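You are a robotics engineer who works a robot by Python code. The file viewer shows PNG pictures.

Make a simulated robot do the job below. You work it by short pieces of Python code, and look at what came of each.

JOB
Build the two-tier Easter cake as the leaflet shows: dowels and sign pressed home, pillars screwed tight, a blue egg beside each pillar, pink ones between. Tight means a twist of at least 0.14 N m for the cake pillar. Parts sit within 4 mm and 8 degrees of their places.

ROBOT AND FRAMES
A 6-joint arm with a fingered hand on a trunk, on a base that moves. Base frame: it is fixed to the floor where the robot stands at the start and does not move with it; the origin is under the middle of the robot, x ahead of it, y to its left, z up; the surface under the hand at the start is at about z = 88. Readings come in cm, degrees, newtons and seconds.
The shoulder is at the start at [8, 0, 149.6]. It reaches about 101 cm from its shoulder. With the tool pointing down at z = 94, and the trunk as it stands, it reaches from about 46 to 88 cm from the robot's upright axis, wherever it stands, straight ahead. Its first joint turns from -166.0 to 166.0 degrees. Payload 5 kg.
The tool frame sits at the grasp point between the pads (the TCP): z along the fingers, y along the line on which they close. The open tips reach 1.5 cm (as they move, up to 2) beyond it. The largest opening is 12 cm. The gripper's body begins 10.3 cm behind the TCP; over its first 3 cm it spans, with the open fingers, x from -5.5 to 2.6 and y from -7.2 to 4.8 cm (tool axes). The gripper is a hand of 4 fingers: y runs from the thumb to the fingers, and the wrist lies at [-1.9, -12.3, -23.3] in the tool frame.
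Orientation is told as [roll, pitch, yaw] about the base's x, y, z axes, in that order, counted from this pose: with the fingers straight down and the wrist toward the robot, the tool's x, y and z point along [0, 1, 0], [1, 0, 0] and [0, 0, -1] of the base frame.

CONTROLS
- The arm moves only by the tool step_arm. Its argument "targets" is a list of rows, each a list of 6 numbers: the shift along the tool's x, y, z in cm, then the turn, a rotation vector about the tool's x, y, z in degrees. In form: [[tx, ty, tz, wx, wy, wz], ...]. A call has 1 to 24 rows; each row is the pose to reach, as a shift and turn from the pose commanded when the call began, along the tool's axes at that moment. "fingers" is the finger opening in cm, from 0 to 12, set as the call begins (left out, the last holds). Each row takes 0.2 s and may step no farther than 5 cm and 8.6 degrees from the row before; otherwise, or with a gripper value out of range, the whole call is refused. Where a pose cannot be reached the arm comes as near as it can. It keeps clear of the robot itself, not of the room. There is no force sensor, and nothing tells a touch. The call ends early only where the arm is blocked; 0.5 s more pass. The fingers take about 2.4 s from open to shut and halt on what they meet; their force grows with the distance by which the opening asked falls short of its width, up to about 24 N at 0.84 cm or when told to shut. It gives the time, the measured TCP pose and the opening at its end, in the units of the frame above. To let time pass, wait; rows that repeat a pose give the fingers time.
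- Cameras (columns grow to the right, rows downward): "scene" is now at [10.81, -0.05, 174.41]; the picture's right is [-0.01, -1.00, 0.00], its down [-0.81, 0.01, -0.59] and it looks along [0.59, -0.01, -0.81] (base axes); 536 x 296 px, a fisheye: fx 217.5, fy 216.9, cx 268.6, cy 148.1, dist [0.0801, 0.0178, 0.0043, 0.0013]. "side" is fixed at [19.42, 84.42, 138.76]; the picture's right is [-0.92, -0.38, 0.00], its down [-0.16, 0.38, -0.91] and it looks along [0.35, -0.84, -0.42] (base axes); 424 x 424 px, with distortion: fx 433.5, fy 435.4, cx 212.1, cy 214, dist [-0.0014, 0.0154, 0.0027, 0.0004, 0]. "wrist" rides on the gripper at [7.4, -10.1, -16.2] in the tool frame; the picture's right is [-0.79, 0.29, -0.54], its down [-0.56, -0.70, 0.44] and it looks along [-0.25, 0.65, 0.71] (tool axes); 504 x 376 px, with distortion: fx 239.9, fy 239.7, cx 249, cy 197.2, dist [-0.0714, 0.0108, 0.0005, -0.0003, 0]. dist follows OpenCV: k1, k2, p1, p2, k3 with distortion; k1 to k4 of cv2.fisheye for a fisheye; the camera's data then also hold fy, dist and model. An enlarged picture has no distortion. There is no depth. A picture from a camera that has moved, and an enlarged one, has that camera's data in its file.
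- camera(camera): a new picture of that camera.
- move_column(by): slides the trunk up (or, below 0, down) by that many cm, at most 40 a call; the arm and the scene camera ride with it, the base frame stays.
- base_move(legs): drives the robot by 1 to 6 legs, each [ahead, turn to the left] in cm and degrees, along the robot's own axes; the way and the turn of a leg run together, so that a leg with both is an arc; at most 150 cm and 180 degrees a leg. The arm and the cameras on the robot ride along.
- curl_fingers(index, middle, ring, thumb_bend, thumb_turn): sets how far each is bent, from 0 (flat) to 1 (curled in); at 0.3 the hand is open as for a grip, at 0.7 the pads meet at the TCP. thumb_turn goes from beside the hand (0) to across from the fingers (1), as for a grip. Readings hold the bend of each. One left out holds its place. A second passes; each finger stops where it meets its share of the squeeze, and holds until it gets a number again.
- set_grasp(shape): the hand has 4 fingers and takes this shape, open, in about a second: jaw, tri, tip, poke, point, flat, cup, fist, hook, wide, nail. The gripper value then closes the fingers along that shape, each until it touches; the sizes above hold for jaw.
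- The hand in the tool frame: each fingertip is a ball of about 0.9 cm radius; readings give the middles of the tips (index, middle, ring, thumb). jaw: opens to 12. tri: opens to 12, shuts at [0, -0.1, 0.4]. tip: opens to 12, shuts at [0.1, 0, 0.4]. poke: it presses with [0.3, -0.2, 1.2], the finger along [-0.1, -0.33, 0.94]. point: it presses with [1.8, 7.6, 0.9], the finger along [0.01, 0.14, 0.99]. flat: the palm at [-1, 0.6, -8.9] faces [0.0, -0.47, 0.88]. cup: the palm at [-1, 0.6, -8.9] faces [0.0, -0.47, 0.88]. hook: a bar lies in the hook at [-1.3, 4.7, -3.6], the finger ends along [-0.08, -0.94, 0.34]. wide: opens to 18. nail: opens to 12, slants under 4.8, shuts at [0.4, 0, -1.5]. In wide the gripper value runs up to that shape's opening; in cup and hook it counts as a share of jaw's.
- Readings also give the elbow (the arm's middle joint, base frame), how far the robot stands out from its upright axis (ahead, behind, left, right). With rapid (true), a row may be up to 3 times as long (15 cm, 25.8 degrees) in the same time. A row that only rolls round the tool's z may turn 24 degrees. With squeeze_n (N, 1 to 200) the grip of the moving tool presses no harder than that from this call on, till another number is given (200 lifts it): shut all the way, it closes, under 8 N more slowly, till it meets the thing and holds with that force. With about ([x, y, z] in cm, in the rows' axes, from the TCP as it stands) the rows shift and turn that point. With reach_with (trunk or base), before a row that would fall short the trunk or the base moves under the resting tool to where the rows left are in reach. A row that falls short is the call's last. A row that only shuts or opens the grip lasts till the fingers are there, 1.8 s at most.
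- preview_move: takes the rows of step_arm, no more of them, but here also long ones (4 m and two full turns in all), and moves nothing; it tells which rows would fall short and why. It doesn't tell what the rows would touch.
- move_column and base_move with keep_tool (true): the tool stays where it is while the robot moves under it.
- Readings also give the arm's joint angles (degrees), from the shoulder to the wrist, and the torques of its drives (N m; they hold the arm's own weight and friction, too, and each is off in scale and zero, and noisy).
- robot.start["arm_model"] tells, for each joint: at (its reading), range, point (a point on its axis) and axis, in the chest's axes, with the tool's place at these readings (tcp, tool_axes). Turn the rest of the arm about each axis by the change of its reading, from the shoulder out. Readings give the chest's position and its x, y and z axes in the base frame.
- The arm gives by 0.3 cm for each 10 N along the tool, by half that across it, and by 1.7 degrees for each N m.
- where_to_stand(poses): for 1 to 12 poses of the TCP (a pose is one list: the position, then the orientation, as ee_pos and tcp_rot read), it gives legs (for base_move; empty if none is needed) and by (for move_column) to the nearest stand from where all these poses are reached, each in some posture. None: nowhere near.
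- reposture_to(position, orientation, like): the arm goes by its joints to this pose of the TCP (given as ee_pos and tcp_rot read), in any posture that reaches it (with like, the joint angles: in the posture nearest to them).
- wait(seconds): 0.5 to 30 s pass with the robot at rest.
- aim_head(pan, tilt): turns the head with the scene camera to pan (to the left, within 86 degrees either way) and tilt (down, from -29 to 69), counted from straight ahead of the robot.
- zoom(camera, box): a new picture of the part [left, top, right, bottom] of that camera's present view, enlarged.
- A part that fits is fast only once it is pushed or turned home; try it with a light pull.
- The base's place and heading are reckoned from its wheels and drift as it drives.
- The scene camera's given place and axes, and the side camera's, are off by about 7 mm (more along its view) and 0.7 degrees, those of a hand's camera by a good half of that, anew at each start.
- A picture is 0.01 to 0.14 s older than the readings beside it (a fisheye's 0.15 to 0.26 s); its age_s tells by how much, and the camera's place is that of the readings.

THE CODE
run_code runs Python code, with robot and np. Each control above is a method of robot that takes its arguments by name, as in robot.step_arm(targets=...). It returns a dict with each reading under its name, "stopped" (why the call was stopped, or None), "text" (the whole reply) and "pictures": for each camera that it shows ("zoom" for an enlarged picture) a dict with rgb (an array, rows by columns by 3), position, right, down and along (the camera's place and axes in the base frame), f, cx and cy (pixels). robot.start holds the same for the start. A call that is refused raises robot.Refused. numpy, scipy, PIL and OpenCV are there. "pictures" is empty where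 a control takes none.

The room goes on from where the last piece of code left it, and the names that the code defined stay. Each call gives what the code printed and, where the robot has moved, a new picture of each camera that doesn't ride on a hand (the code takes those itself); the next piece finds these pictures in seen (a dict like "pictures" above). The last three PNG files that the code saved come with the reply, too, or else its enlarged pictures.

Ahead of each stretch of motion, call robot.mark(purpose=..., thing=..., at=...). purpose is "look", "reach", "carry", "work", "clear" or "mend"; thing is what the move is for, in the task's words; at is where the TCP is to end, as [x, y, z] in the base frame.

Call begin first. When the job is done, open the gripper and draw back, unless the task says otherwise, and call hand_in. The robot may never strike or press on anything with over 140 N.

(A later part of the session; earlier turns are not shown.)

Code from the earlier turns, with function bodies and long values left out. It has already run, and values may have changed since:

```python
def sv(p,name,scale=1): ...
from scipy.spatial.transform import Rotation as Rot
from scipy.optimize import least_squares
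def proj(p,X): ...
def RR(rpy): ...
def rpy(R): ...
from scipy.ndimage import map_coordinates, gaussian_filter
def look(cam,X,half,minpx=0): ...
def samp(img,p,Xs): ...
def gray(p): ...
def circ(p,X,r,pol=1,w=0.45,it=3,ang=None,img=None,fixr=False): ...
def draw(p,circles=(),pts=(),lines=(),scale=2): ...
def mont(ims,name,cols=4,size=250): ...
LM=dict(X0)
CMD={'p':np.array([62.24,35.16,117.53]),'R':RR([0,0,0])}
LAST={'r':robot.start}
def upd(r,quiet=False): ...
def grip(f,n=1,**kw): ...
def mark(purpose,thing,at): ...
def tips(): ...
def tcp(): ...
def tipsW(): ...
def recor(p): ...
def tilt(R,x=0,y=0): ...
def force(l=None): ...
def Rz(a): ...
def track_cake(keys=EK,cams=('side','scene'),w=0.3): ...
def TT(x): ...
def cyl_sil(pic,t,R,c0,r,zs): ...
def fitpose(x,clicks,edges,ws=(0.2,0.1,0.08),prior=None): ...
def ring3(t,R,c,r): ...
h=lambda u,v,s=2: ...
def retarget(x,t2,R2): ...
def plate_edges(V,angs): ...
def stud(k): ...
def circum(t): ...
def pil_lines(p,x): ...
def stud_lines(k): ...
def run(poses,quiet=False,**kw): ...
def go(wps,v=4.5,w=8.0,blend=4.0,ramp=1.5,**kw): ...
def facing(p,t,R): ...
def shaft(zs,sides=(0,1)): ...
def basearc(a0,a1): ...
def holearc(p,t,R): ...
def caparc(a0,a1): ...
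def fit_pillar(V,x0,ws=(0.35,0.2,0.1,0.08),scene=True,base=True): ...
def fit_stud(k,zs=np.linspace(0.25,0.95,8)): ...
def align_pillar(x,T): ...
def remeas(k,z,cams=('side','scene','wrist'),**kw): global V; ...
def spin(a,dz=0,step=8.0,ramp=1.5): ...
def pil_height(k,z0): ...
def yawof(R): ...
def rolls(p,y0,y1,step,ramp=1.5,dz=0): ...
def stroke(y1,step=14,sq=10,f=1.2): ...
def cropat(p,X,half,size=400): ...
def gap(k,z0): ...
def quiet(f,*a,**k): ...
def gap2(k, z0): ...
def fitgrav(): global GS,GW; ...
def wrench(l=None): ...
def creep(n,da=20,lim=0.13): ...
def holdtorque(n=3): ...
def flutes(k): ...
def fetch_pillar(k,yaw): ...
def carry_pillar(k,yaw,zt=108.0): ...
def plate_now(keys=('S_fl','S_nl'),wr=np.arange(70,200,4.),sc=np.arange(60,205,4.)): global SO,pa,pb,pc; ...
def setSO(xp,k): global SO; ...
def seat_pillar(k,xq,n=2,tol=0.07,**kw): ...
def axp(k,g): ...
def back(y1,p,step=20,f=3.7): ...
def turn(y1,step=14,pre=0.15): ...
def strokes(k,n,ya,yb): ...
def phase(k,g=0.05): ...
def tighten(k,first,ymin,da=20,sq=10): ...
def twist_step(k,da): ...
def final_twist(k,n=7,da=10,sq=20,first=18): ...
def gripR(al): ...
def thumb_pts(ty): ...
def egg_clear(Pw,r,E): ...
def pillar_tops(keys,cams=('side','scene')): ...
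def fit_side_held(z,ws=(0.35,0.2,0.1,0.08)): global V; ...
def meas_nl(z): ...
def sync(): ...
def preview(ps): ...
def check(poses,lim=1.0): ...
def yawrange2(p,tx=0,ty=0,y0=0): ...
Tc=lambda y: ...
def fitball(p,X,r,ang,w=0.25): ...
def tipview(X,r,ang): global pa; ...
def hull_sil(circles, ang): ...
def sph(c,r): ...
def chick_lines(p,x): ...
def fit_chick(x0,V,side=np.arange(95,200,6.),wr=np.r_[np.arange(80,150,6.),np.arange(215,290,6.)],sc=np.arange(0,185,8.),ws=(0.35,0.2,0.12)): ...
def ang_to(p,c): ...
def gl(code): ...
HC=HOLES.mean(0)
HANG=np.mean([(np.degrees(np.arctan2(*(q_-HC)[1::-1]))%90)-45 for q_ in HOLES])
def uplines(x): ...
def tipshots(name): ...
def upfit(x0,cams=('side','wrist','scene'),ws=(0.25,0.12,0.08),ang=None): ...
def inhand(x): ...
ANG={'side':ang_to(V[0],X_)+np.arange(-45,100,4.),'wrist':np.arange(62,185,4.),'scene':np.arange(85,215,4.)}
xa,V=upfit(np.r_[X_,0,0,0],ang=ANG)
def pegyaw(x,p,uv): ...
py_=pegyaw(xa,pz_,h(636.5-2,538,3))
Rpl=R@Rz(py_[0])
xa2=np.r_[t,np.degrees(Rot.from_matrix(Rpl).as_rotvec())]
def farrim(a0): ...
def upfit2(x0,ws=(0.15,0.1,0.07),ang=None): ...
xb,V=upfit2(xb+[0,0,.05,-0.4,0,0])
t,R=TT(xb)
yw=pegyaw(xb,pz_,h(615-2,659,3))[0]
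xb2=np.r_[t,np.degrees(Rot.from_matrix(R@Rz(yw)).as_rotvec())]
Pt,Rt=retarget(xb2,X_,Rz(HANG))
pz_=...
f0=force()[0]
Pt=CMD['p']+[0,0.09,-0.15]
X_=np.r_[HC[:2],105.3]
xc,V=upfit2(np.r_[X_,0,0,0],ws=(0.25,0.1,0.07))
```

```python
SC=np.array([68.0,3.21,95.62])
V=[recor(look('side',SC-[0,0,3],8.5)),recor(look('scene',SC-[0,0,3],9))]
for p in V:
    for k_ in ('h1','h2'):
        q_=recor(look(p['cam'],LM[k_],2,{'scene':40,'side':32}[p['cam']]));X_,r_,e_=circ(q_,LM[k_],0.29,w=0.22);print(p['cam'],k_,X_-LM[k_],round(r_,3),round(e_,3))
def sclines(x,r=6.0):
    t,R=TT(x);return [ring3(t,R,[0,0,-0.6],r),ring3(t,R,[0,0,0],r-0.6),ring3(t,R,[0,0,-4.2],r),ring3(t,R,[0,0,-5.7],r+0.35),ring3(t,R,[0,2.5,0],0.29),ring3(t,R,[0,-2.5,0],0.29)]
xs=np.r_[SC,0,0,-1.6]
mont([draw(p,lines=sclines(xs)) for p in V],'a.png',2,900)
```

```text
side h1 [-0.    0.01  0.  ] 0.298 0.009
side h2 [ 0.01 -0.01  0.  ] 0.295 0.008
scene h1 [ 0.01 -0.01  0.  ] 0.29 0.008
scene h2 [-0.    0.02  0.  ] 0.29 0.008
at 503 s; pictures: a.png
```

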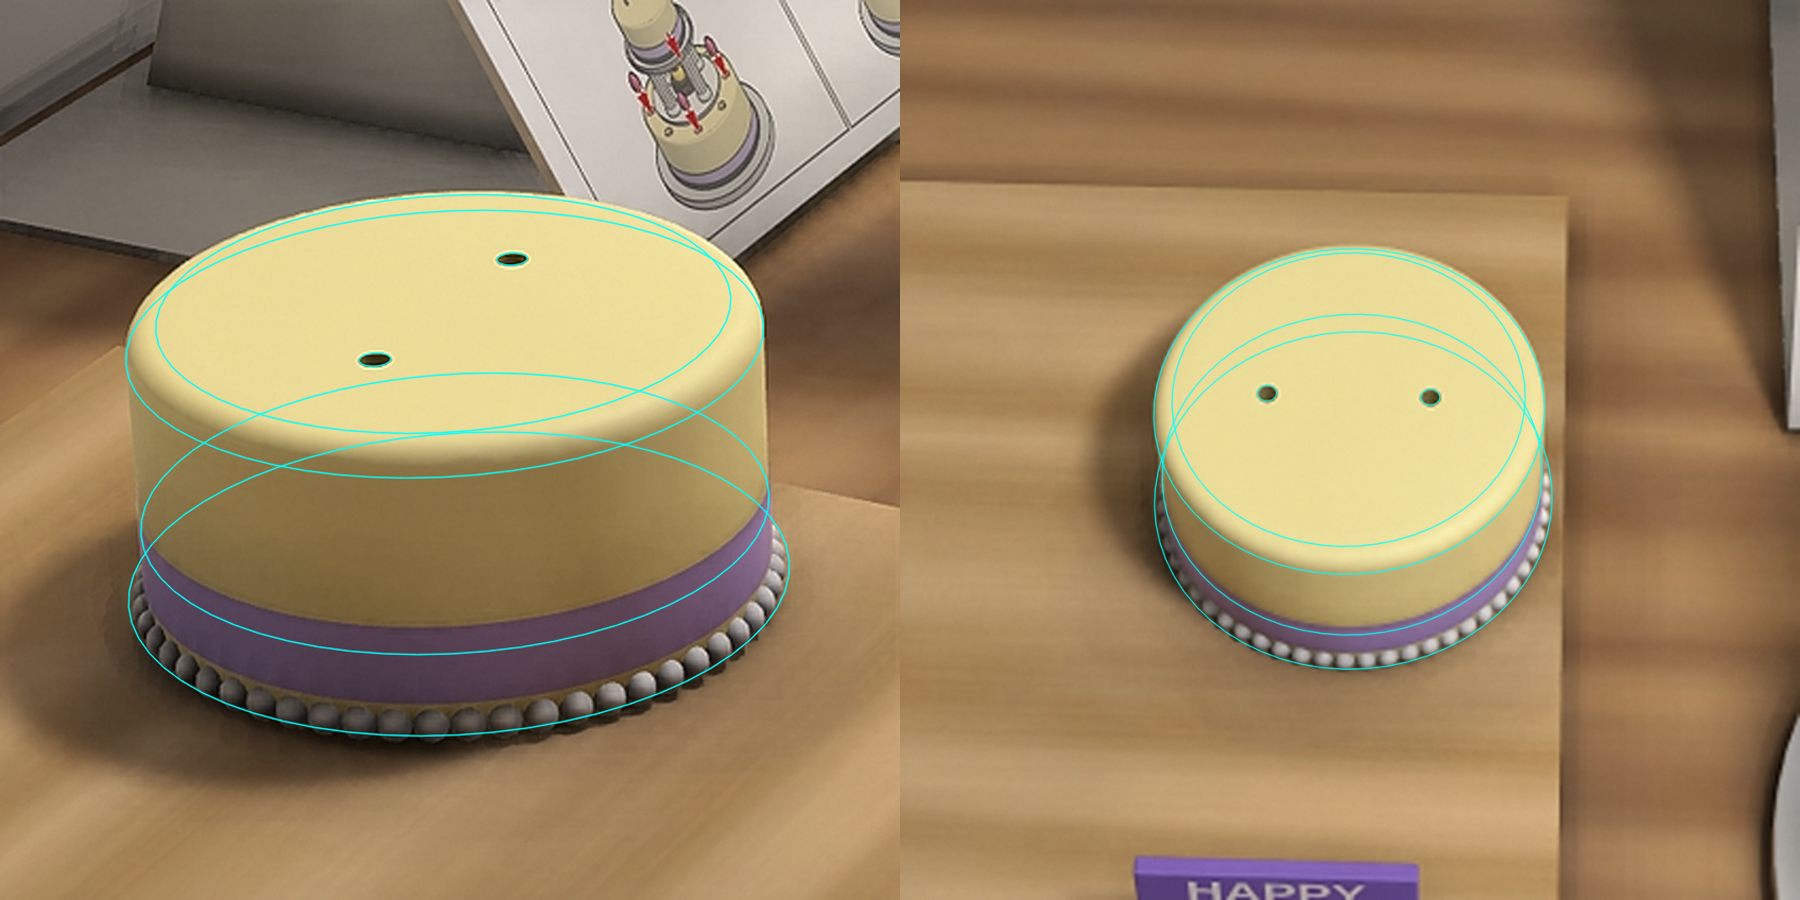

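```python
Rg=tilt(RR([0,0,30]),-1.0)
Pg=SC-RR([0,0,30])@np.array([-0.6,0.1,0]);Pg[2]=94.1
mark('clear','upper plate',CMD['p']+[0,0,4])
run([(CMD['p']+[0,0,-0.12],CMD['R'])]);grip(16.0)
mark('reach','small cake',Pg)
p0_=CMD['p'].copy()
go([(p0_+[0,0,4.5],None,2.0),(np.array([64,-6,109]),Rg),(Pg+[0,0,7],Rg),(Pg+[0,0,3.5],Rg,2.5)],blend=4)
print(tips())
track_cake()
X_=np.r_[HC[:2],105.24]
V=[recor(look('side',X_-[0,0,2],9.5)),recor(look('scene',X_,9.5))]
xu=fitpose(np.r_[X_,0,0,0],[],plate_edges(V,[ang_to(V[0],X_)+np.arange(-95,96,4.),np.arange(90,270,4.)])+[(V[0],farrim(ang_to(V[0],X_)))],ws=(0.15,0.1,0.07),prior=(np.r_[X_,0,0,0],np.array([1,1,1,2,2,.05])))
V2=[recor(look('side',SC,11)),recor(look('wrist',SC,10))]
mont([draw(p,lines=uplines(xu)) for p in V]+[draw(p,lines=sclines(xs)[:1]+[[X_,X_-[0,0,3.5]] for X_ in tipsW()]) for p in V2],'a.png',2,700)
```

```text
t 503.5 ee [55.33, -22.2, 104.79] [-0.3, -1.3, 29.6] d [ 0.09 -0.01  0.08] [-0.41 -0.38  0.57] w 14.35 
t 504.9 ee [55.35, -22.2, 104.69] [-0.3, -1.2, 29.2] d [ 0.11 -0.01 -0.02] [-0.46 -0.29  0.17] w 15.96 
t 507.7 ee [67.58, 3.65, 97.6] [-0.4, -0.9, 30.1] d [-0.03 -0.03  0.  ] [-0.4  -0.11  0.09] w 16.02 
[[ 0.75  8.8  -1.01]
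 [-1.39  8.94 -0.91]
 [-3.58  9.08 -1.33]
 [-0.15 -9.16 -1.  ]]
cake [ 55.52 -22.58   0.76] change [0.01 0.01 0.08] n {'side': 3, 'scene': 5} maxres 0.016
pose [ 55.57 -22.66 105.22   0.19  -0.29  -0.  ] click [] edges [(40, np.float64(0.002), np.float64(0.014)), (27, np.float64(-0.007), np.float64(0.015)), (21, np.float64(0.002), np.float64(0.013))]
at 508 s; pictures: scene, side, a.png
```

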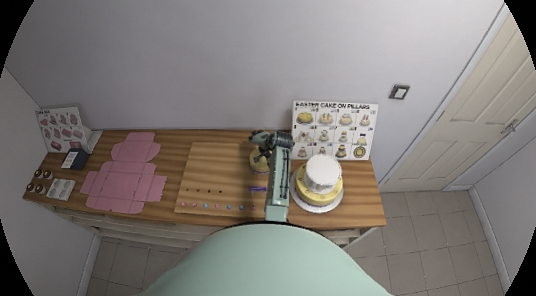

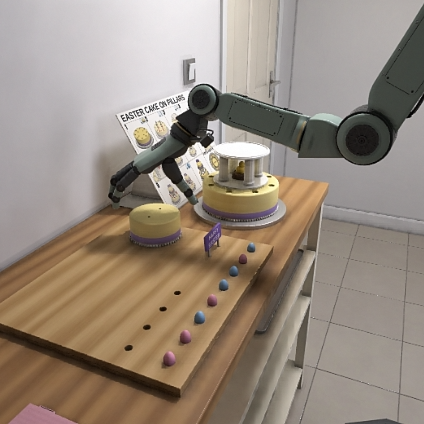

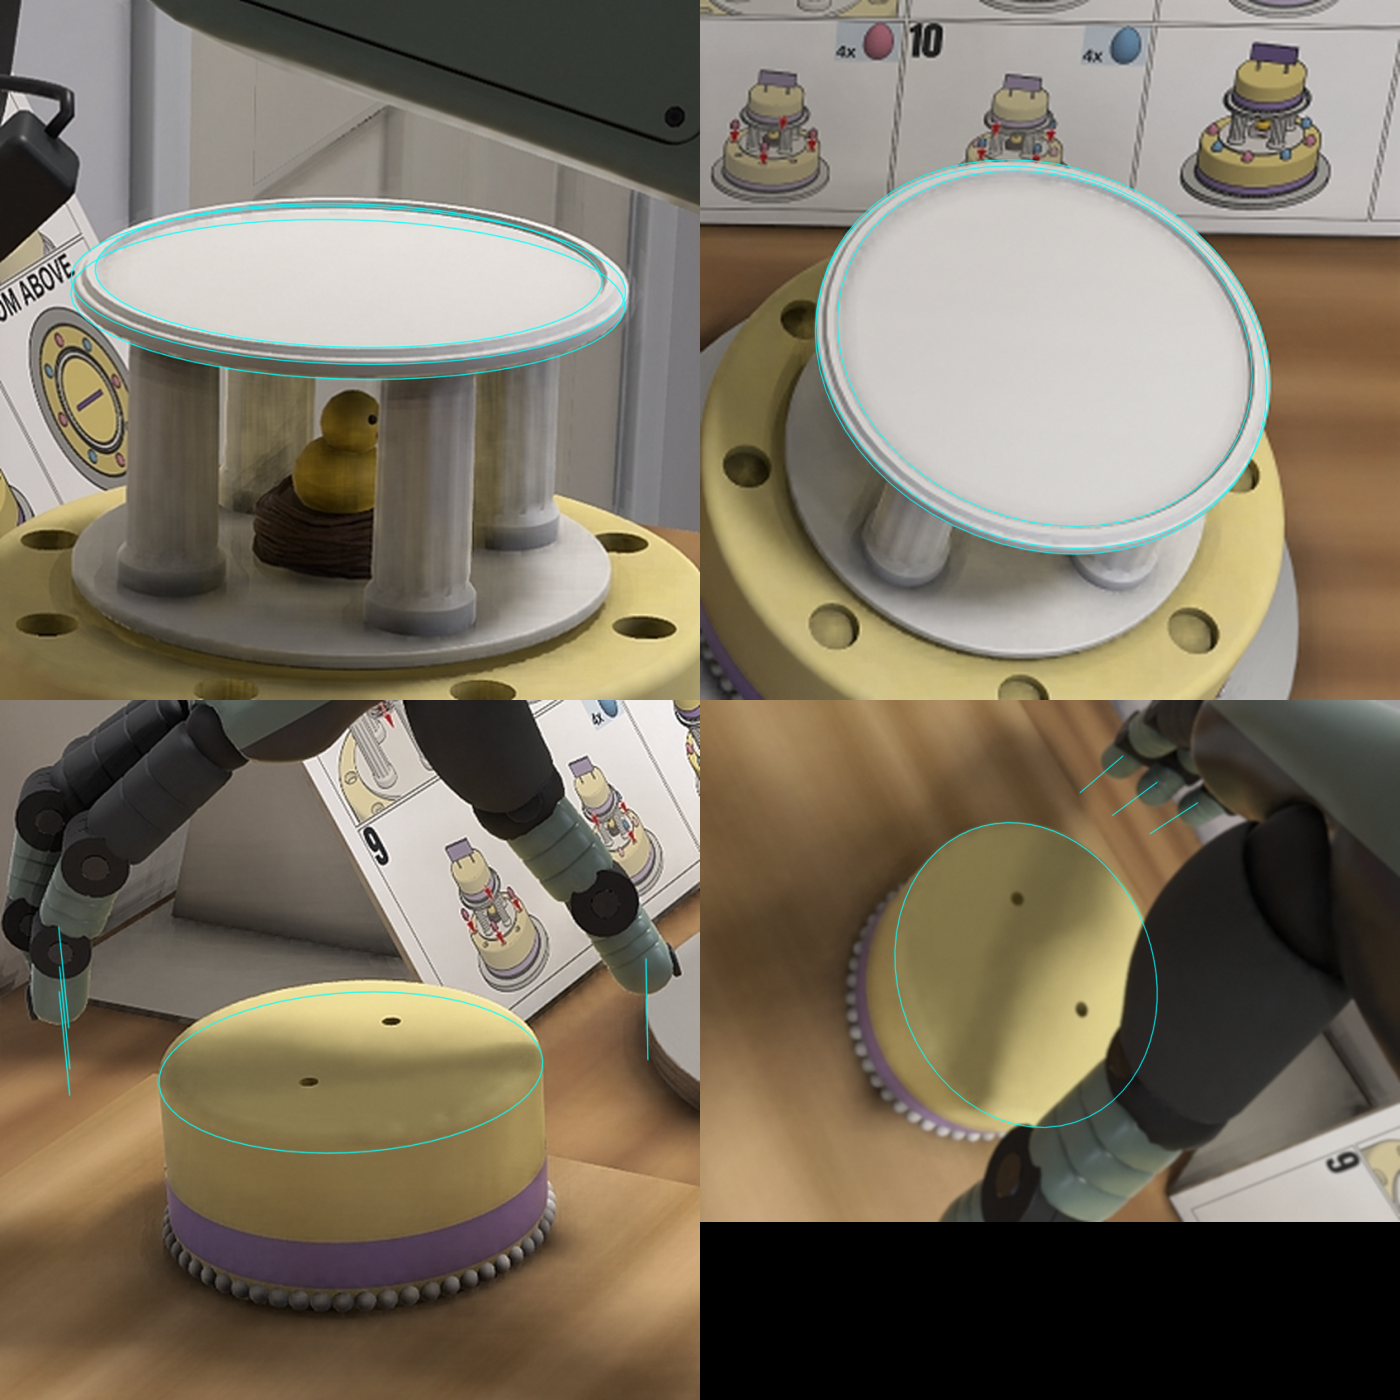

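```python
UPS=xu[:3].copy()
go([(Pg,Rg,2.0)],fingers=14.5)
f0=force()[0]
grip(10.0,squeeze_n=12)
print(tips(),LAST['r']['bend'],force()[0]-f0,tipsW())
tipshots('a.png')
V2=[recor(look('side',SC,11)),recor(look('wrist',SC,10))]
mont([draw(p,lines=sclines(xs)[:1]+sclines(xs)[4:]) for p in V2],'b.png',2,700)
```

```text
t 509.0 ee [67.66, 3.67, 94.01] [-0.4, -0.9, 30.1] d [ 0.05 -0.01 -0.09] [-0.4  -0.11  0.09] w 14.58 
t 510.5 ee [67.63, 3.65, 94.03] [-0.4, -0.9, 30.1] d [ 0.02 -0.03 -0.07] [-0.4  -0.11  0.09] w 11.38 
[[ 0.79  7.    0.32]
 [-1.38  6.75  0.4 ]
 [-3.57  6.57  0.02]
 [-0.03 -6.83  0.21]] [0.31, 0.31, 0.33, 0.35, 0.97] [-1.46 -1.12  1.1 ] [[73.29  7.84 93.81]
 [74.17  5.84 93.75]
 [75.1   3.86 94.14]
 [61.74  0.2  93.71]]
at 510 s; pictures: scene, side, a.png, b.png
```

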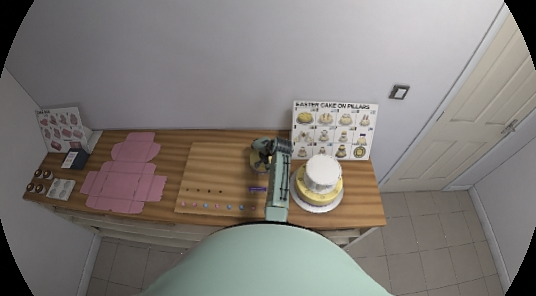

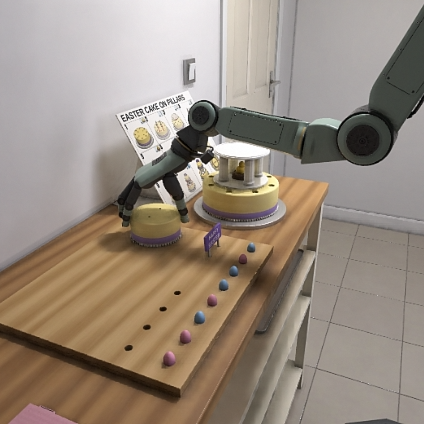

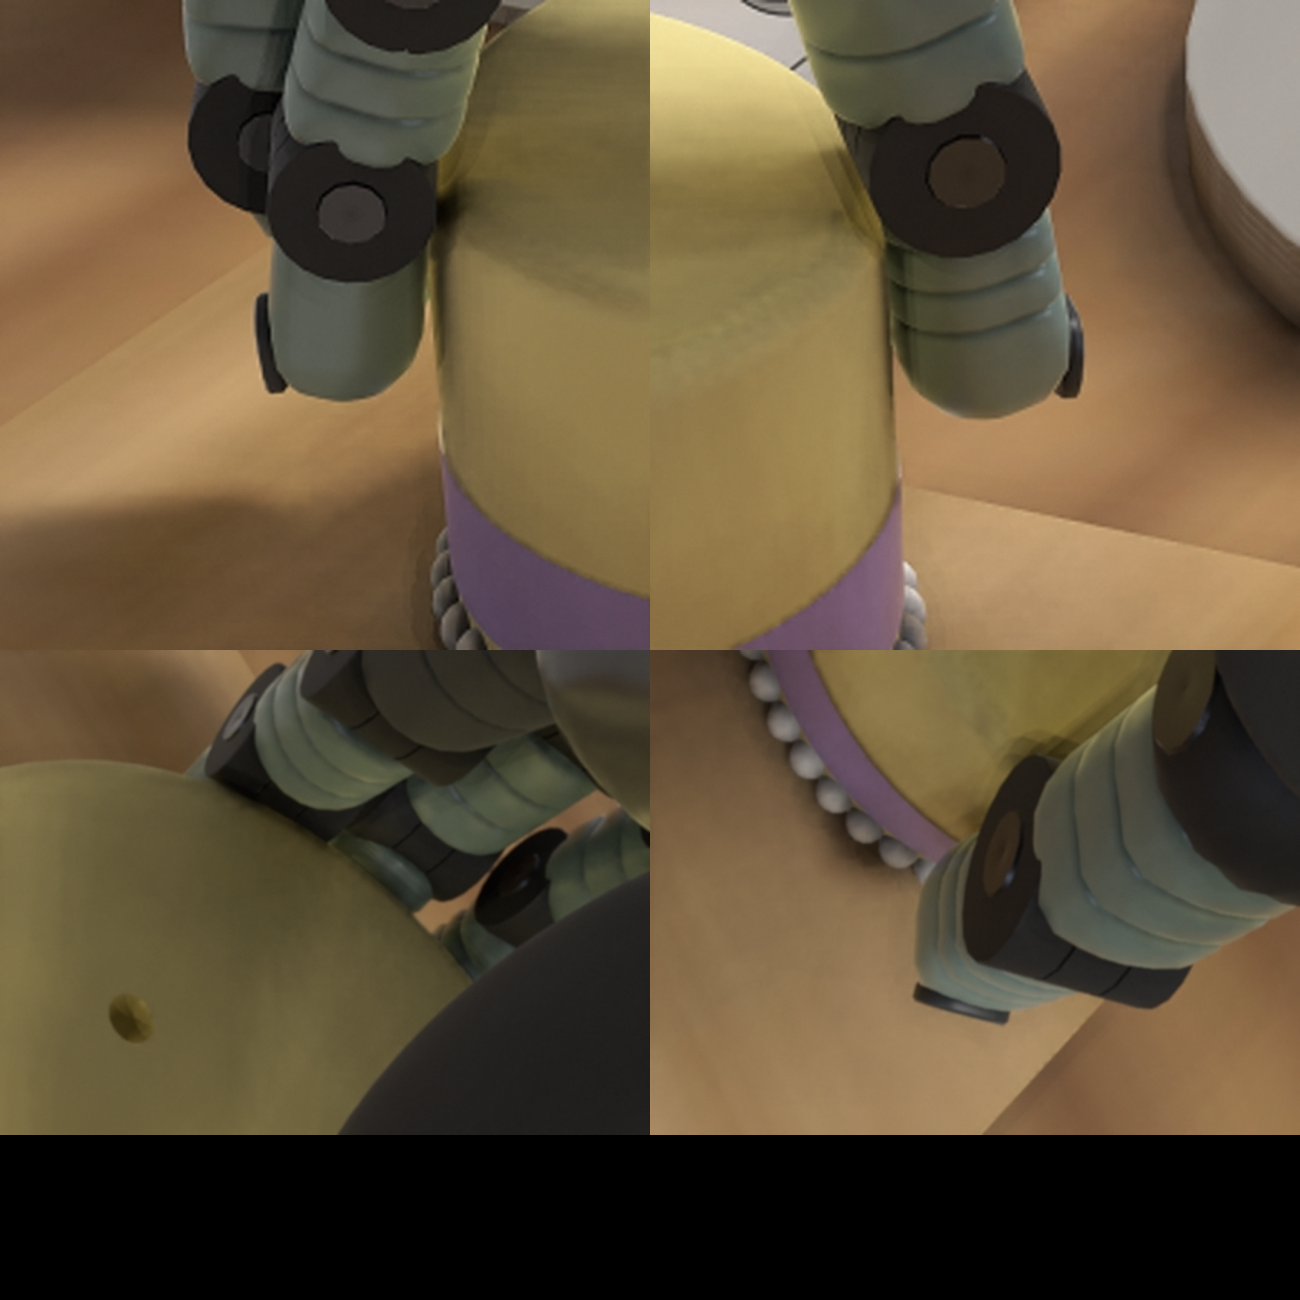

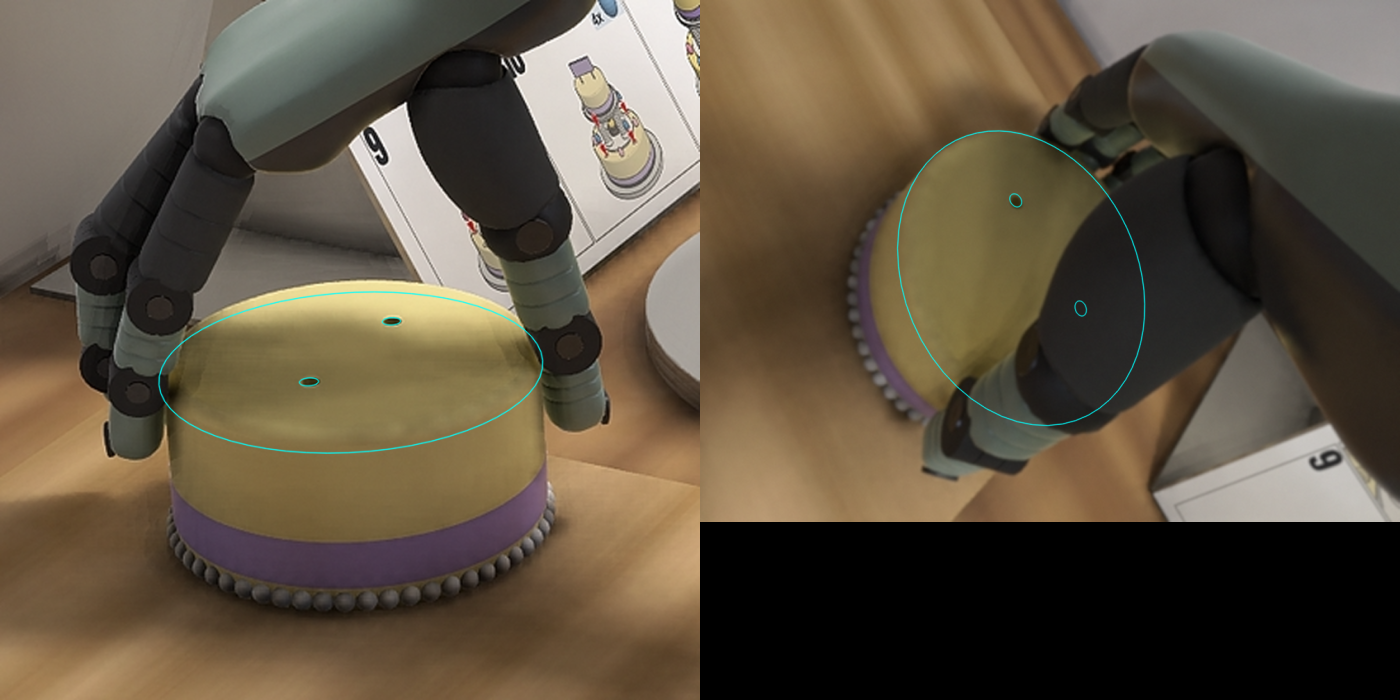

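```python
SCH=[((0,0),-0.6+0.6*np.sin(a_),5.4+0.6*np.cos(a_)) for a_ in np.radians(np.arange(0,91,15))]+[((0,0),-3.5,6.0)]
def ribbon(a0,span=70):
    def fn(p,t,R):
        th=np.radians(a0+np.arange(-span,span+1,5.));L=np.stack([6.02*np.cos(th),6.02*np.sin(th),0*th+ZRB[0]],1)
        c_=R.T@(p['position']-t);Tn=np.stack([-np.sin(th),np.cos(th),0*th],1);n=np.cross(Tn,L-c_);n*=np.sign(n[:,2:3]);return L,n/np.linalg.norm(n,axis=1)[:,None]
    return fn
ZRB=[-3.62]
def scfit(x0,cams=('side','wrist'),ws=(0.3,0.15,0.08),hw=0.25):
    t,R=TT(x0);cl=[];ed=[];V=[]
    for c_ in cams:
        p=recor(look(c_,t-[0,0,2.5],9));V.append(p);a0=ang_to(p,t)-x0[5]
        ed.append((p,ribbon(a0,{'side':70,'scene':60,'wrist':35}[c_])))
        if c_=='side': ed+= [(p,hull_sil(SCH,np.arange(225,316,5.))),(p,lambda p,t,R:cyl_sil(p,t,R,(0,0),6.0,np.arange(-5,-3.1,0.25)))]
        for L in ([0,2.52,0],[0,-2.52,0]):
            X_=t+R@L;q_=recor(look(c_,X_,2,{'scene':40,'side':32,'wrist':30}[c_]));Y_,r_,e_=circ(q_,X_,0.29,w=hw)
            if e_<0.015 and abs(r_-0.29)<0.035: cl.append((q_,np.array(L,float),proj(q_,Y_)))
    print([(c_[0]['cam'],c_[1][1]) for c_ in cl])
    return fitpose(x0,cl,ed,ws=ws,prior=(x0,np.array([1,1,1,2,2,2]))),V
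xs0,V=scfit(xs);print(inhand(xs0))
mark('carry','small cake',np.r_[UPS[:2],109.7])
f0=force()[0]
go([(Pg+[0,0,2.0],Rg,0.8)])
print(tips(),force()[0]-f0)
xa,V=scfit(xs0+[0,0,1.8,0,0,0]);print(inhand(xa))
mont([draw(p,lines=sclines(xa)[:1]+sclines(xa)[4:]+[ring3(*TT(xa),[0,0,ZRB[0]],6.02)]) for p in V],'b.png',2,800)
tipshots('a.png')
```

```text
[('side', np.float64(2.52)), ('side', np.float64(-2.52)), ('wrist', np.float64(2.52))]
pose [67.99  3.14 95.61 -0.04 -0.06 -1.38] click [-0.02 -0.01  0.01 -0.03 -0.04 -0.05] edges [(29, np.float64(-0.003), np.float64(0.009)), (18, np.float64(0.002), np.float64(0.009)), (14, np.float64(0.013), np.float64(0.019)), (15, np.float64(-0.002), np.float64(0.018))]
(array([-0.66,  0.08, -1.5 ]), array([0.07, 0.97]))
t 511.6 ee [67.61, 3.63, 96.15] [-0.4, -0.9, 30.1] d [-0.   -0.05  0.05] [-0.4  -0.11  0.09] w 11.46 
[[ 0.76  6.93  0.2 ]
 [-1.4   6.68  0.43]
 [-3.57  6.57  0.02]
 [-0.03 -6.83  0.21]] [ 2.68  1.69 -7.05]
[('side', np.float64(2.52)), ('side', np.float64(-2.52))]
pose [68.23  2.84 97.18  0.77  0.65 -1.23] click [ 0.01  0.01  0.   -0.03] edges [(29, np.float64(-0.003), np.float64(0.009)), (16, np.float64(0.001), np.float64(0.008)), (16, np.float64(0.022), np.float64(0.024)), (6, np.float64(0.008), np.float64(0.024))]
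(array([-1.03,  0.13, -1.08]), array([-1.  ,  1.17]))
at 512 s; pictures: scene, side, b.png, a.png
```

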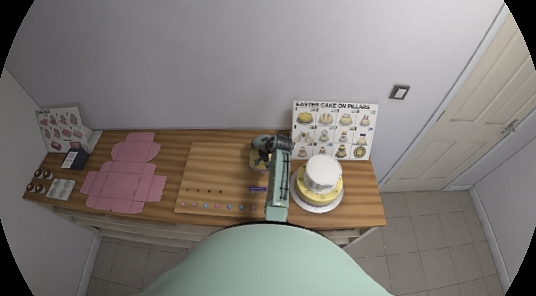

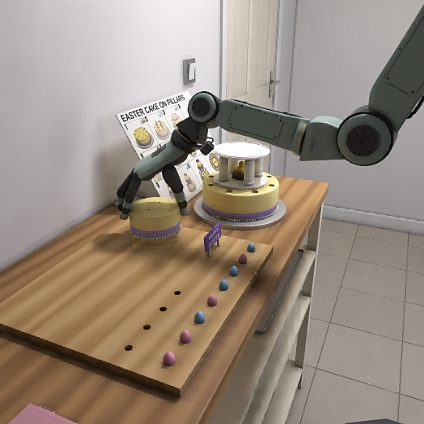

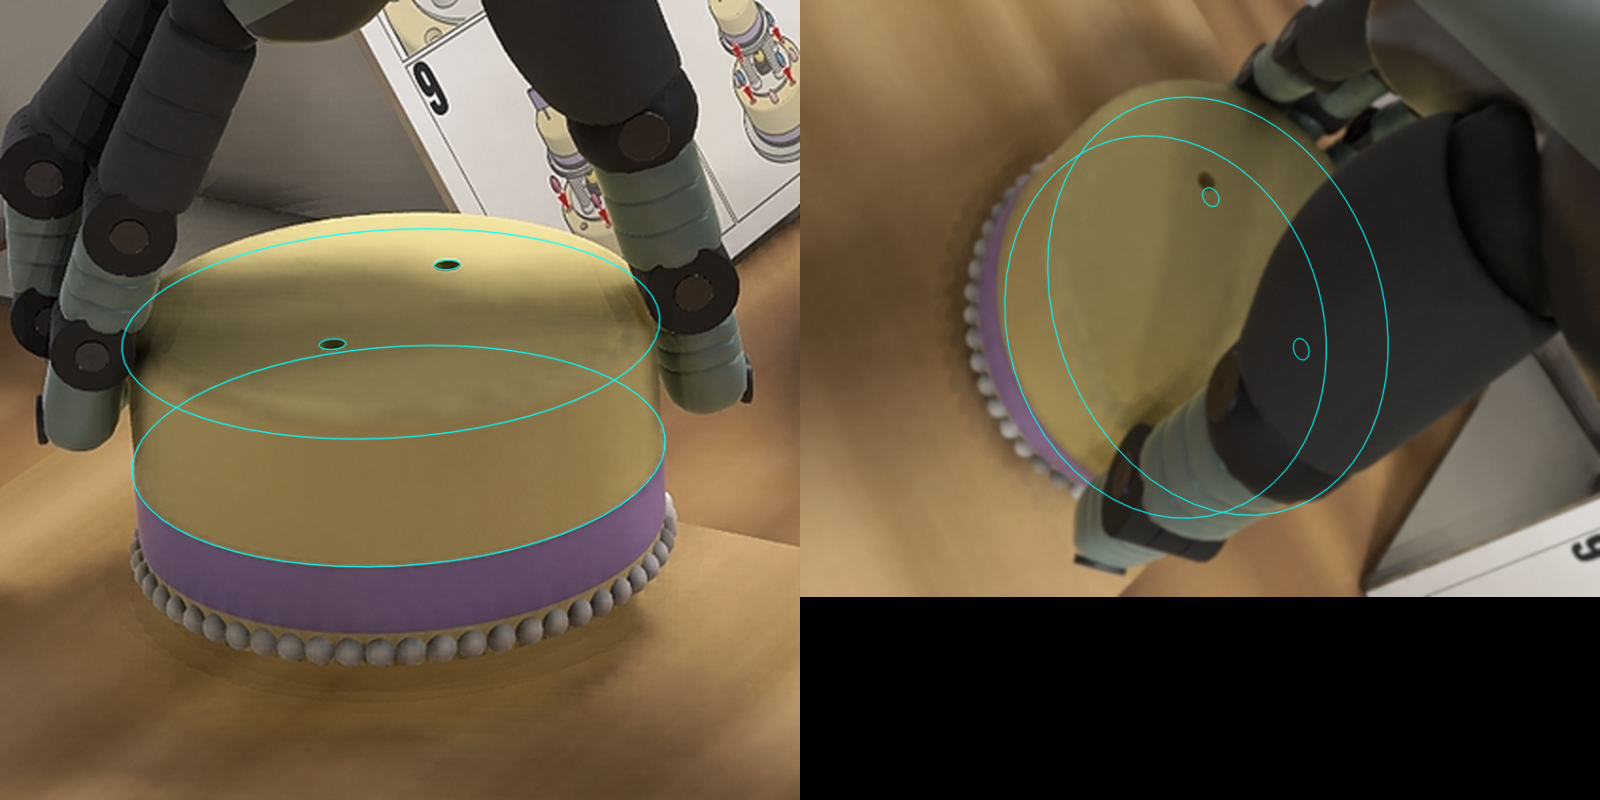

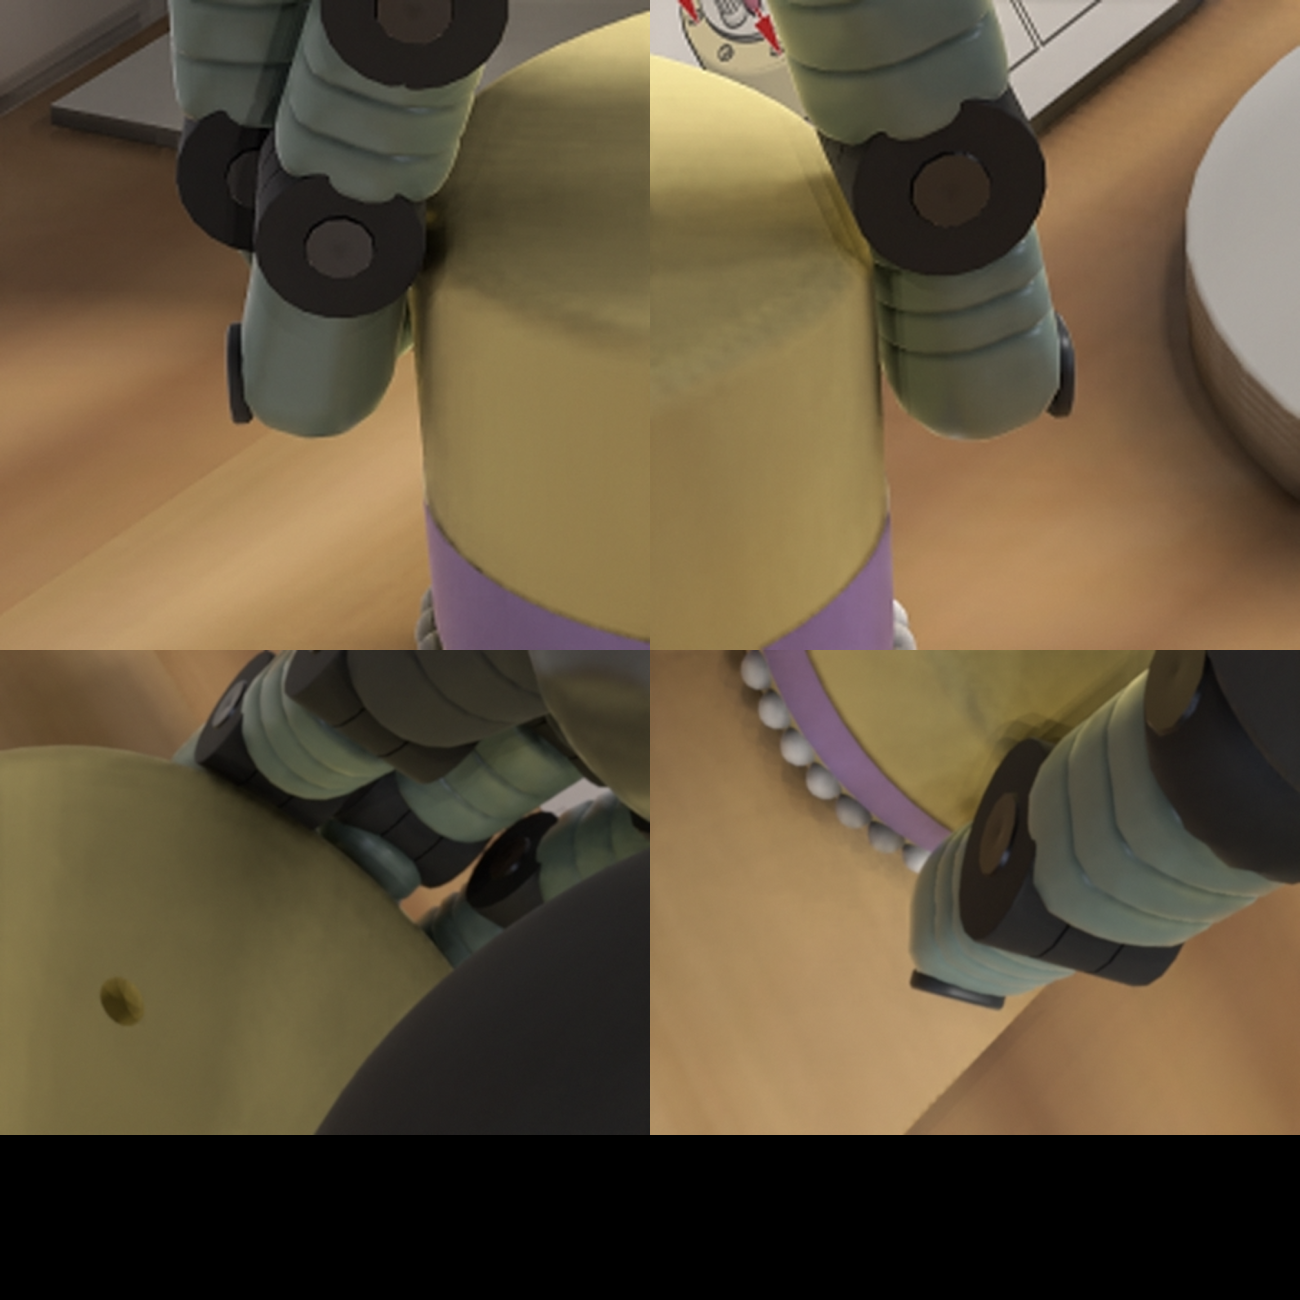

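```python
xa,V=scfit(xs0+[0,0,1.8,0,0,0],ws=(0.15,0.1,0.08),hw=0.3);print(inhand(xa))
xa,V=scfit(np.r_[xs0[:2],97.42,0,0,-1.4],ws=(0.2,0.1,0.08),hw=0.3);print(inhand(xa))
pA=recor(look('side',xa[:3]-[0,0,2.5],9))
grip(10.0,n=5,squeeze_n=19)
print(tips())
pB=recor(look('side',xa[:3]-[0,0,2.5],9))
xb,V=scfit(xa,ws=(0.2,0.1,0.08),hw=0.3);print(inhand(xb))
mont([draw(p,lines=sclines(xa)[4:]+[ring3(*TT(xa),[0,0,ZRB[0]],6.02)]) for p in (pA,pB,V[1])],'b.png',3,660)
tipshots('a.png')
```

```text
[('side', np.float64(2.52)), ('side', np.float64(-2.52)), ('wrist', np.float64(2.52))]
pose [68.11  3.02 97.28  0.88  0.75 -1.15] click [ 0.01  0.    0.01 -0.03 -0.    0.27] edges [(29, np.float64(-0.006), np.float64(0.008)), (16, np.float64(0.004), np.float64(0.007)), (13, np.float64(0.012), np.float64(0.025)), (7, np.float64(0.013), np.float64(0.055))]
(array([-0.82,  0.12, -1.18]), array([-1.14,  1.2 ]))
[('side', np.float64(2.52)), ('side', np.float64(-2.52))]
pose [68.2   2.89 97.21  0.79  0.69 -1.29] click [ 0.    0.01  0.   -0.03] edges [(29, np.float64(-0.001), np.float64(0.011)), (17, np.float64(0.003), np.float64(0.006)), (15, np.float64(0.025), np.float64(0.027)), (5, np.float64(0.009), np.float64(0.018))]
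(array([-0.98,  0.13, -1.1 ]), array([-1.03,  1.19]))
t 512.7 ee [67.61, 3.63, 96.17] [-0.4, -0.9, 30.1] d [-0.   -0.05  0.07] [-0.4  -0.11  0.09] w 11.75 
[[ 0.76  6.93  0.2 ]
 [-1.36  6.46  0.64]
 [-3.63  6.01  0.02]
 [-0.08 -6.89  0.14]]
[('side', np.float64(2.52)), ('side', np.float64(-2.52)), ('wrist', np.float64(2.52))]
pose [68.76  1.96 96.52 -1.36 -0.55 -1.36] click [ 0.    0.06  0.   -0.02  0.69  1.15] edges [(29, np.float64(0.0), np.float64(0.003)), (16, np.float64(-0.003), np.float64(0.008)), (14, np.float64(0.013), np.float64(0.02)), (8, np.float64(0.011), np.float64(0.022))]
(array([-2.06,  0.14, -0.42]), array([1.45, 1.22]))
at 513 s; pictures: scene, side, b.png, a.png
```

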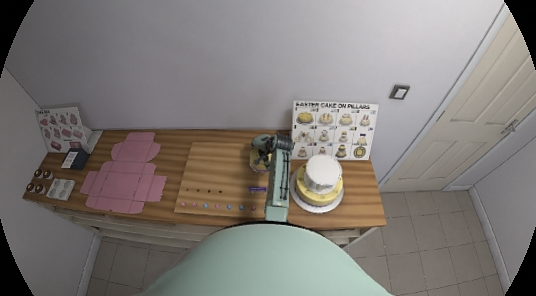

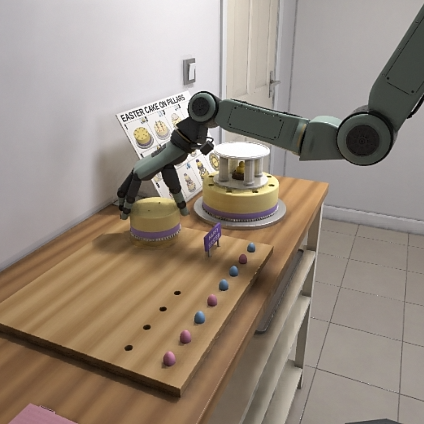

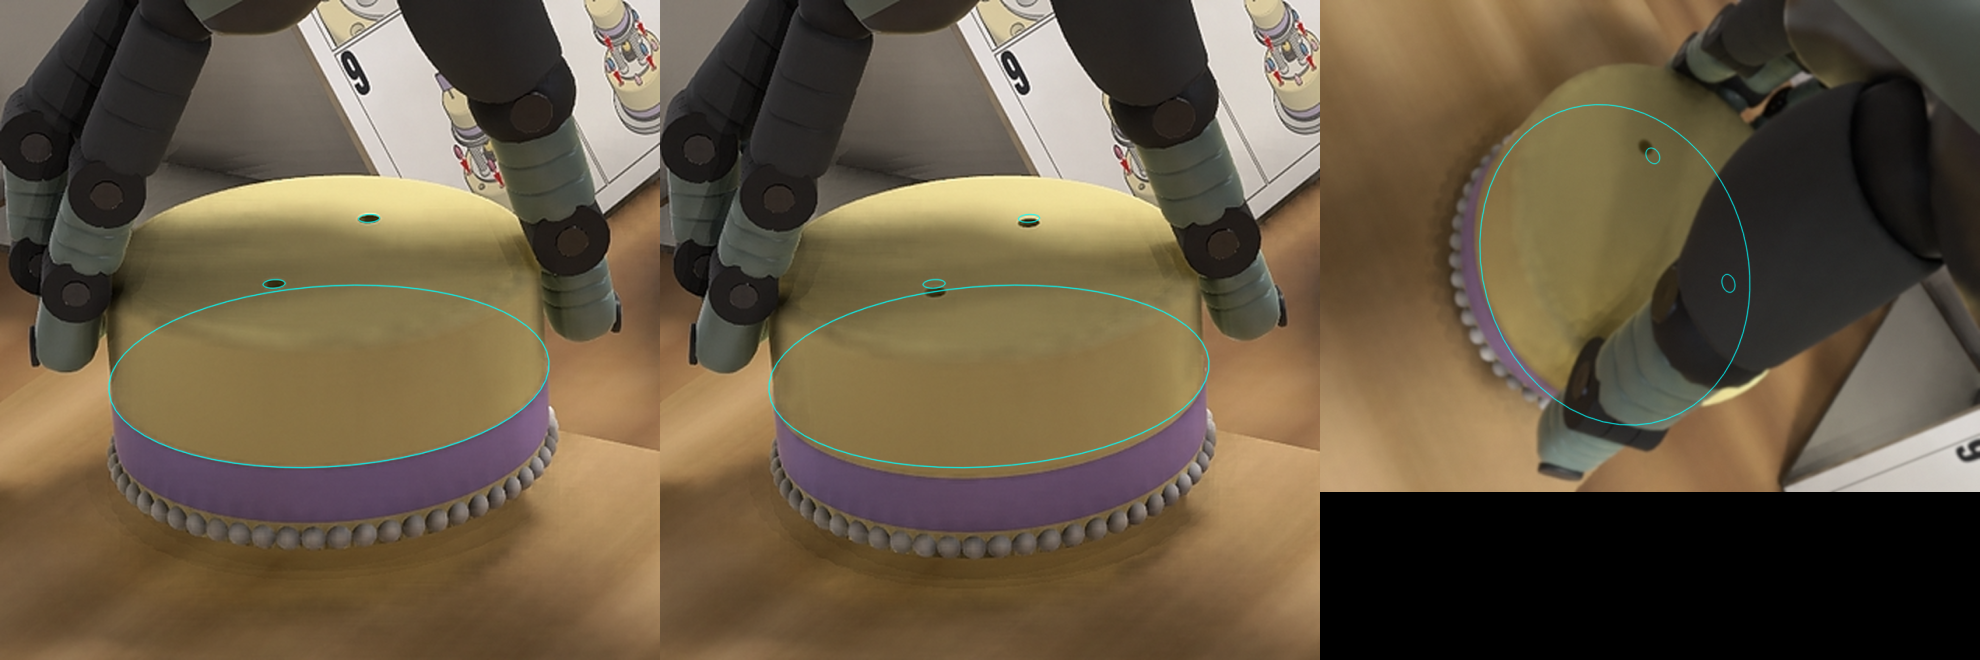

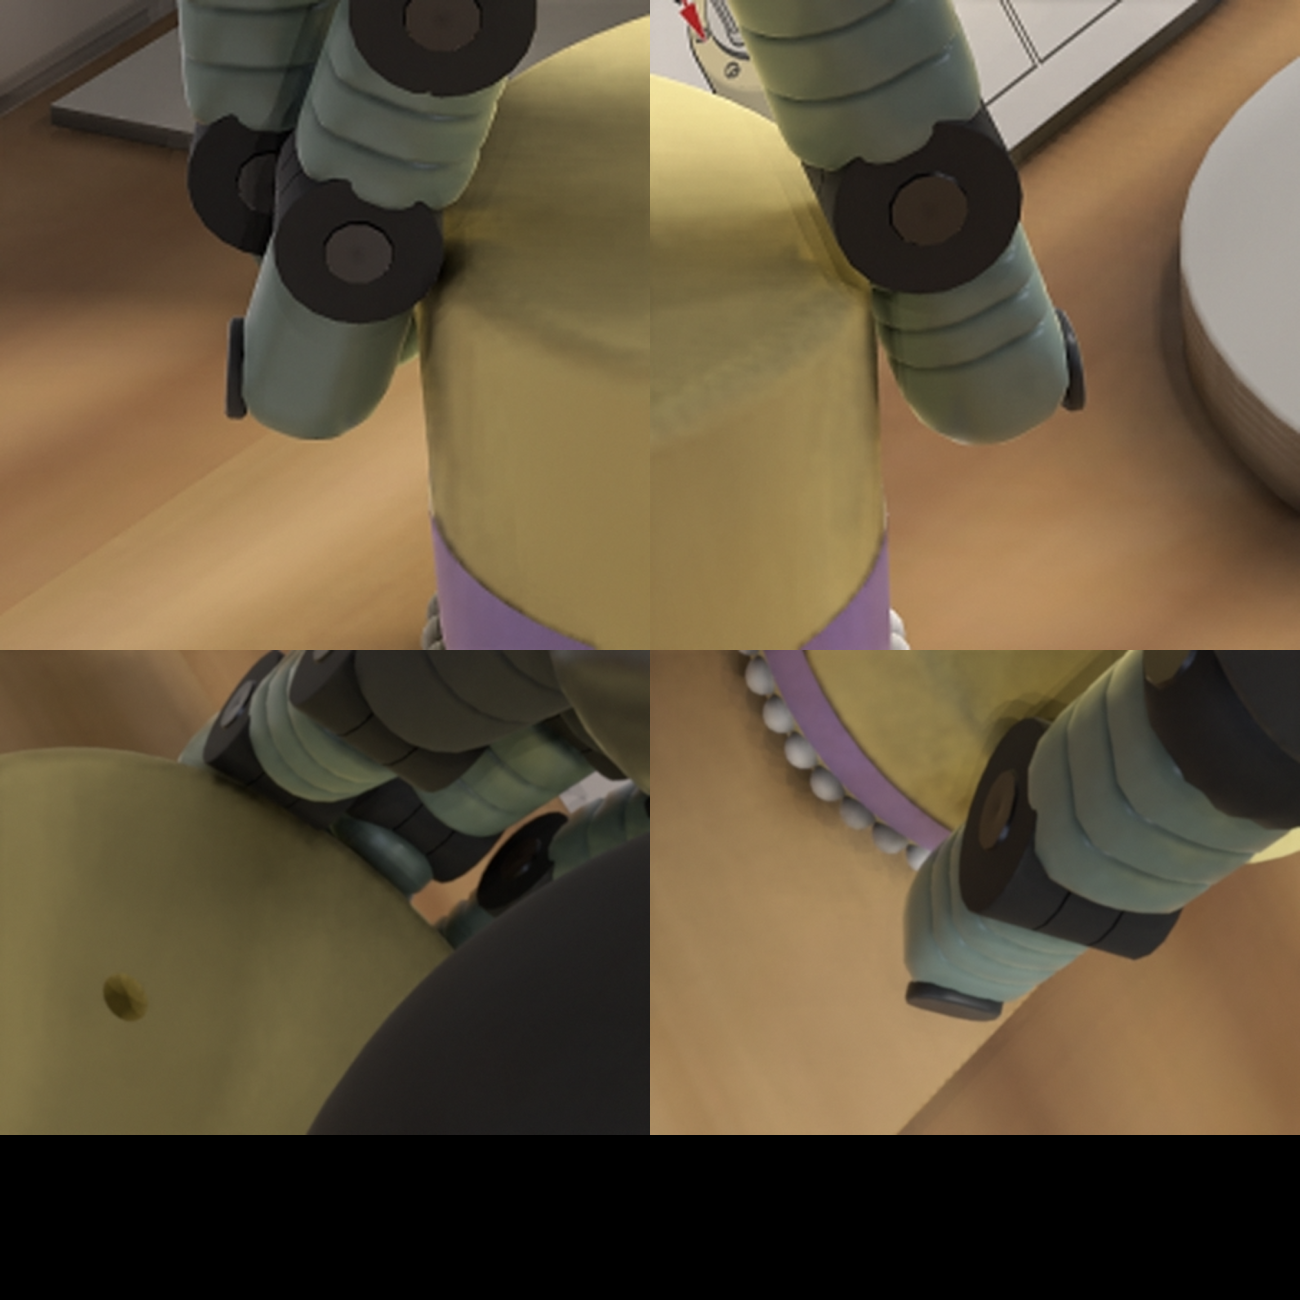

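```python
def scfit(x0,cams=('side','wrist'),ws=(0.25,0.15,0.08),hw=0.3):
    t,R=TT(x0);cl=[];ed=[];V=[]
    for c_ in cams:
        p=recor(look(c_,t-[0,0,2.5],9));V.append(p);a0=ang_to(p,t)-x0[5]
        ed.append((p,ribbon(a0-(15 if c_=='wrist' else 0),{'side':70,'scene':60,'wrist':35}[c_])))
        if c_=='side': ed+= [(p,hull_sil(SCH,np.arange(235,306,5.)))]
        for L in ([0,2.52,0],[0,-2.52,0]):
            X_=t+R@L;q_=recor(look(c_,X_,2,{'scene':40,'side':32,'wrist':30}[c_]))
            g_=gaussian_filter(gray(q_),q_['f']*0.12/np.linalg.norm(X_-q_['position']));dd=np.stack(np.meshgrid(np.arange(-.7,.71,.05),np.arange(-.7,.71,.05),[0.]),-1).reshape(-1,3)
            Y_=X_+dd[samp(g_,q_,X_+dd).argmin()]
            Y_,r_,e_=circ(q_,Y_,0.29,w=0.18)
            if e_<0.015 and abs(r_-0.29)<0.035: cl+= [(q_,np.array(L,float),proj(q_,Y_))]*6
    print([(c_[0]['cam'],int(np.sign(c_[1][1]))) for c_ in cl[::6]])
    x=quiet(fitpose,x0,cl,ed,ws=ws,prior=(x0,np.array([1,1,1,1,1,2])));t,R=TT(x)
    print('pose',x,[float((np.linalg.norm(proj(p,t+R@L)-uv)/p['f']*np.linalg.norm(t-p['position'])).round(3)) for p,L,uv in cl[::6]])
    return x,V
x1,V=scfit(np.r_[xs0[:2],97.2,-1.3,-0.5,-1.4]);print(inhand(x1))
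upd(robot.wait(seconds=1.5));print(tips())
x2,V2=scfit(x1);print(inhand(x2))
mont([draw(p,lines=sclines(x1)[4:]+[ring3(*TT(x1),[0,0,ZRB[0]],6.02)]) for p in (V[0],V2[0],V[1],V2[1])],'b.png',2,700)
tipshots('a.png')
```

```text
[('side', 1), ('side', -1), ('wrist', 1)]
 -0.    0.01 -0.    0.01 -0.    0.01 -0.    0.01 -0.    0.01 -0.    0.01] edges [(26, np.float64(-0.01), np.float64(0.015)), (12, np.float64(-0.007), np.float64(0.022)), (7, np.float64(-0.017), np.float64(0.02))]
pose [68.1   3.24 97.19 -0.44 -0.3  -3.06] [0.183, 0.02, 0.009]
(array([-0.63,  0.22, -1.09]), array([0.53, 0.98]))
t 514.2 ee [67.61, 3.63, 96.16] [-0.4, -0.9, 30.1] d [-0.   -0.05  0.06] [-0.4  -0.11  0.09] w 11.74 
[[ 0.82  6.88  0.45]
 [-1.46  6.6   0.61]
 [-3.63  6.01  0.02]
 [-0.08 -6.89  0.14]]
[('side', -1), ('wrist', 1)]
pose [68.16  3.25 97.01 -3.01 -0.35 -3.42] click [ 0.01 -0.02  0.01 -0.02  0.01 -0.02  0.01 -0.02  0.01 -0.02  0.01 -0.02  0.    0.01  0.    0.01  0.    0.01  0.    0.01  0.    0.01  0.    0.01] edges [(25, np.float64(0.002), np.float64(0.013)), (14, np.float64(-0.021), np.float64(0.028)), (7, np.float64(-0.011), np.float64(0.014))]
pose [68.16  3.25 97.01 -3.01 -0.35 -3.42] [0.025, 0.009]
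(array([-0.65,  0.27, -0.9 ]), array([2.74, 2.29]))
at 514 s; pictures: scene, side, b.png, a.png
```

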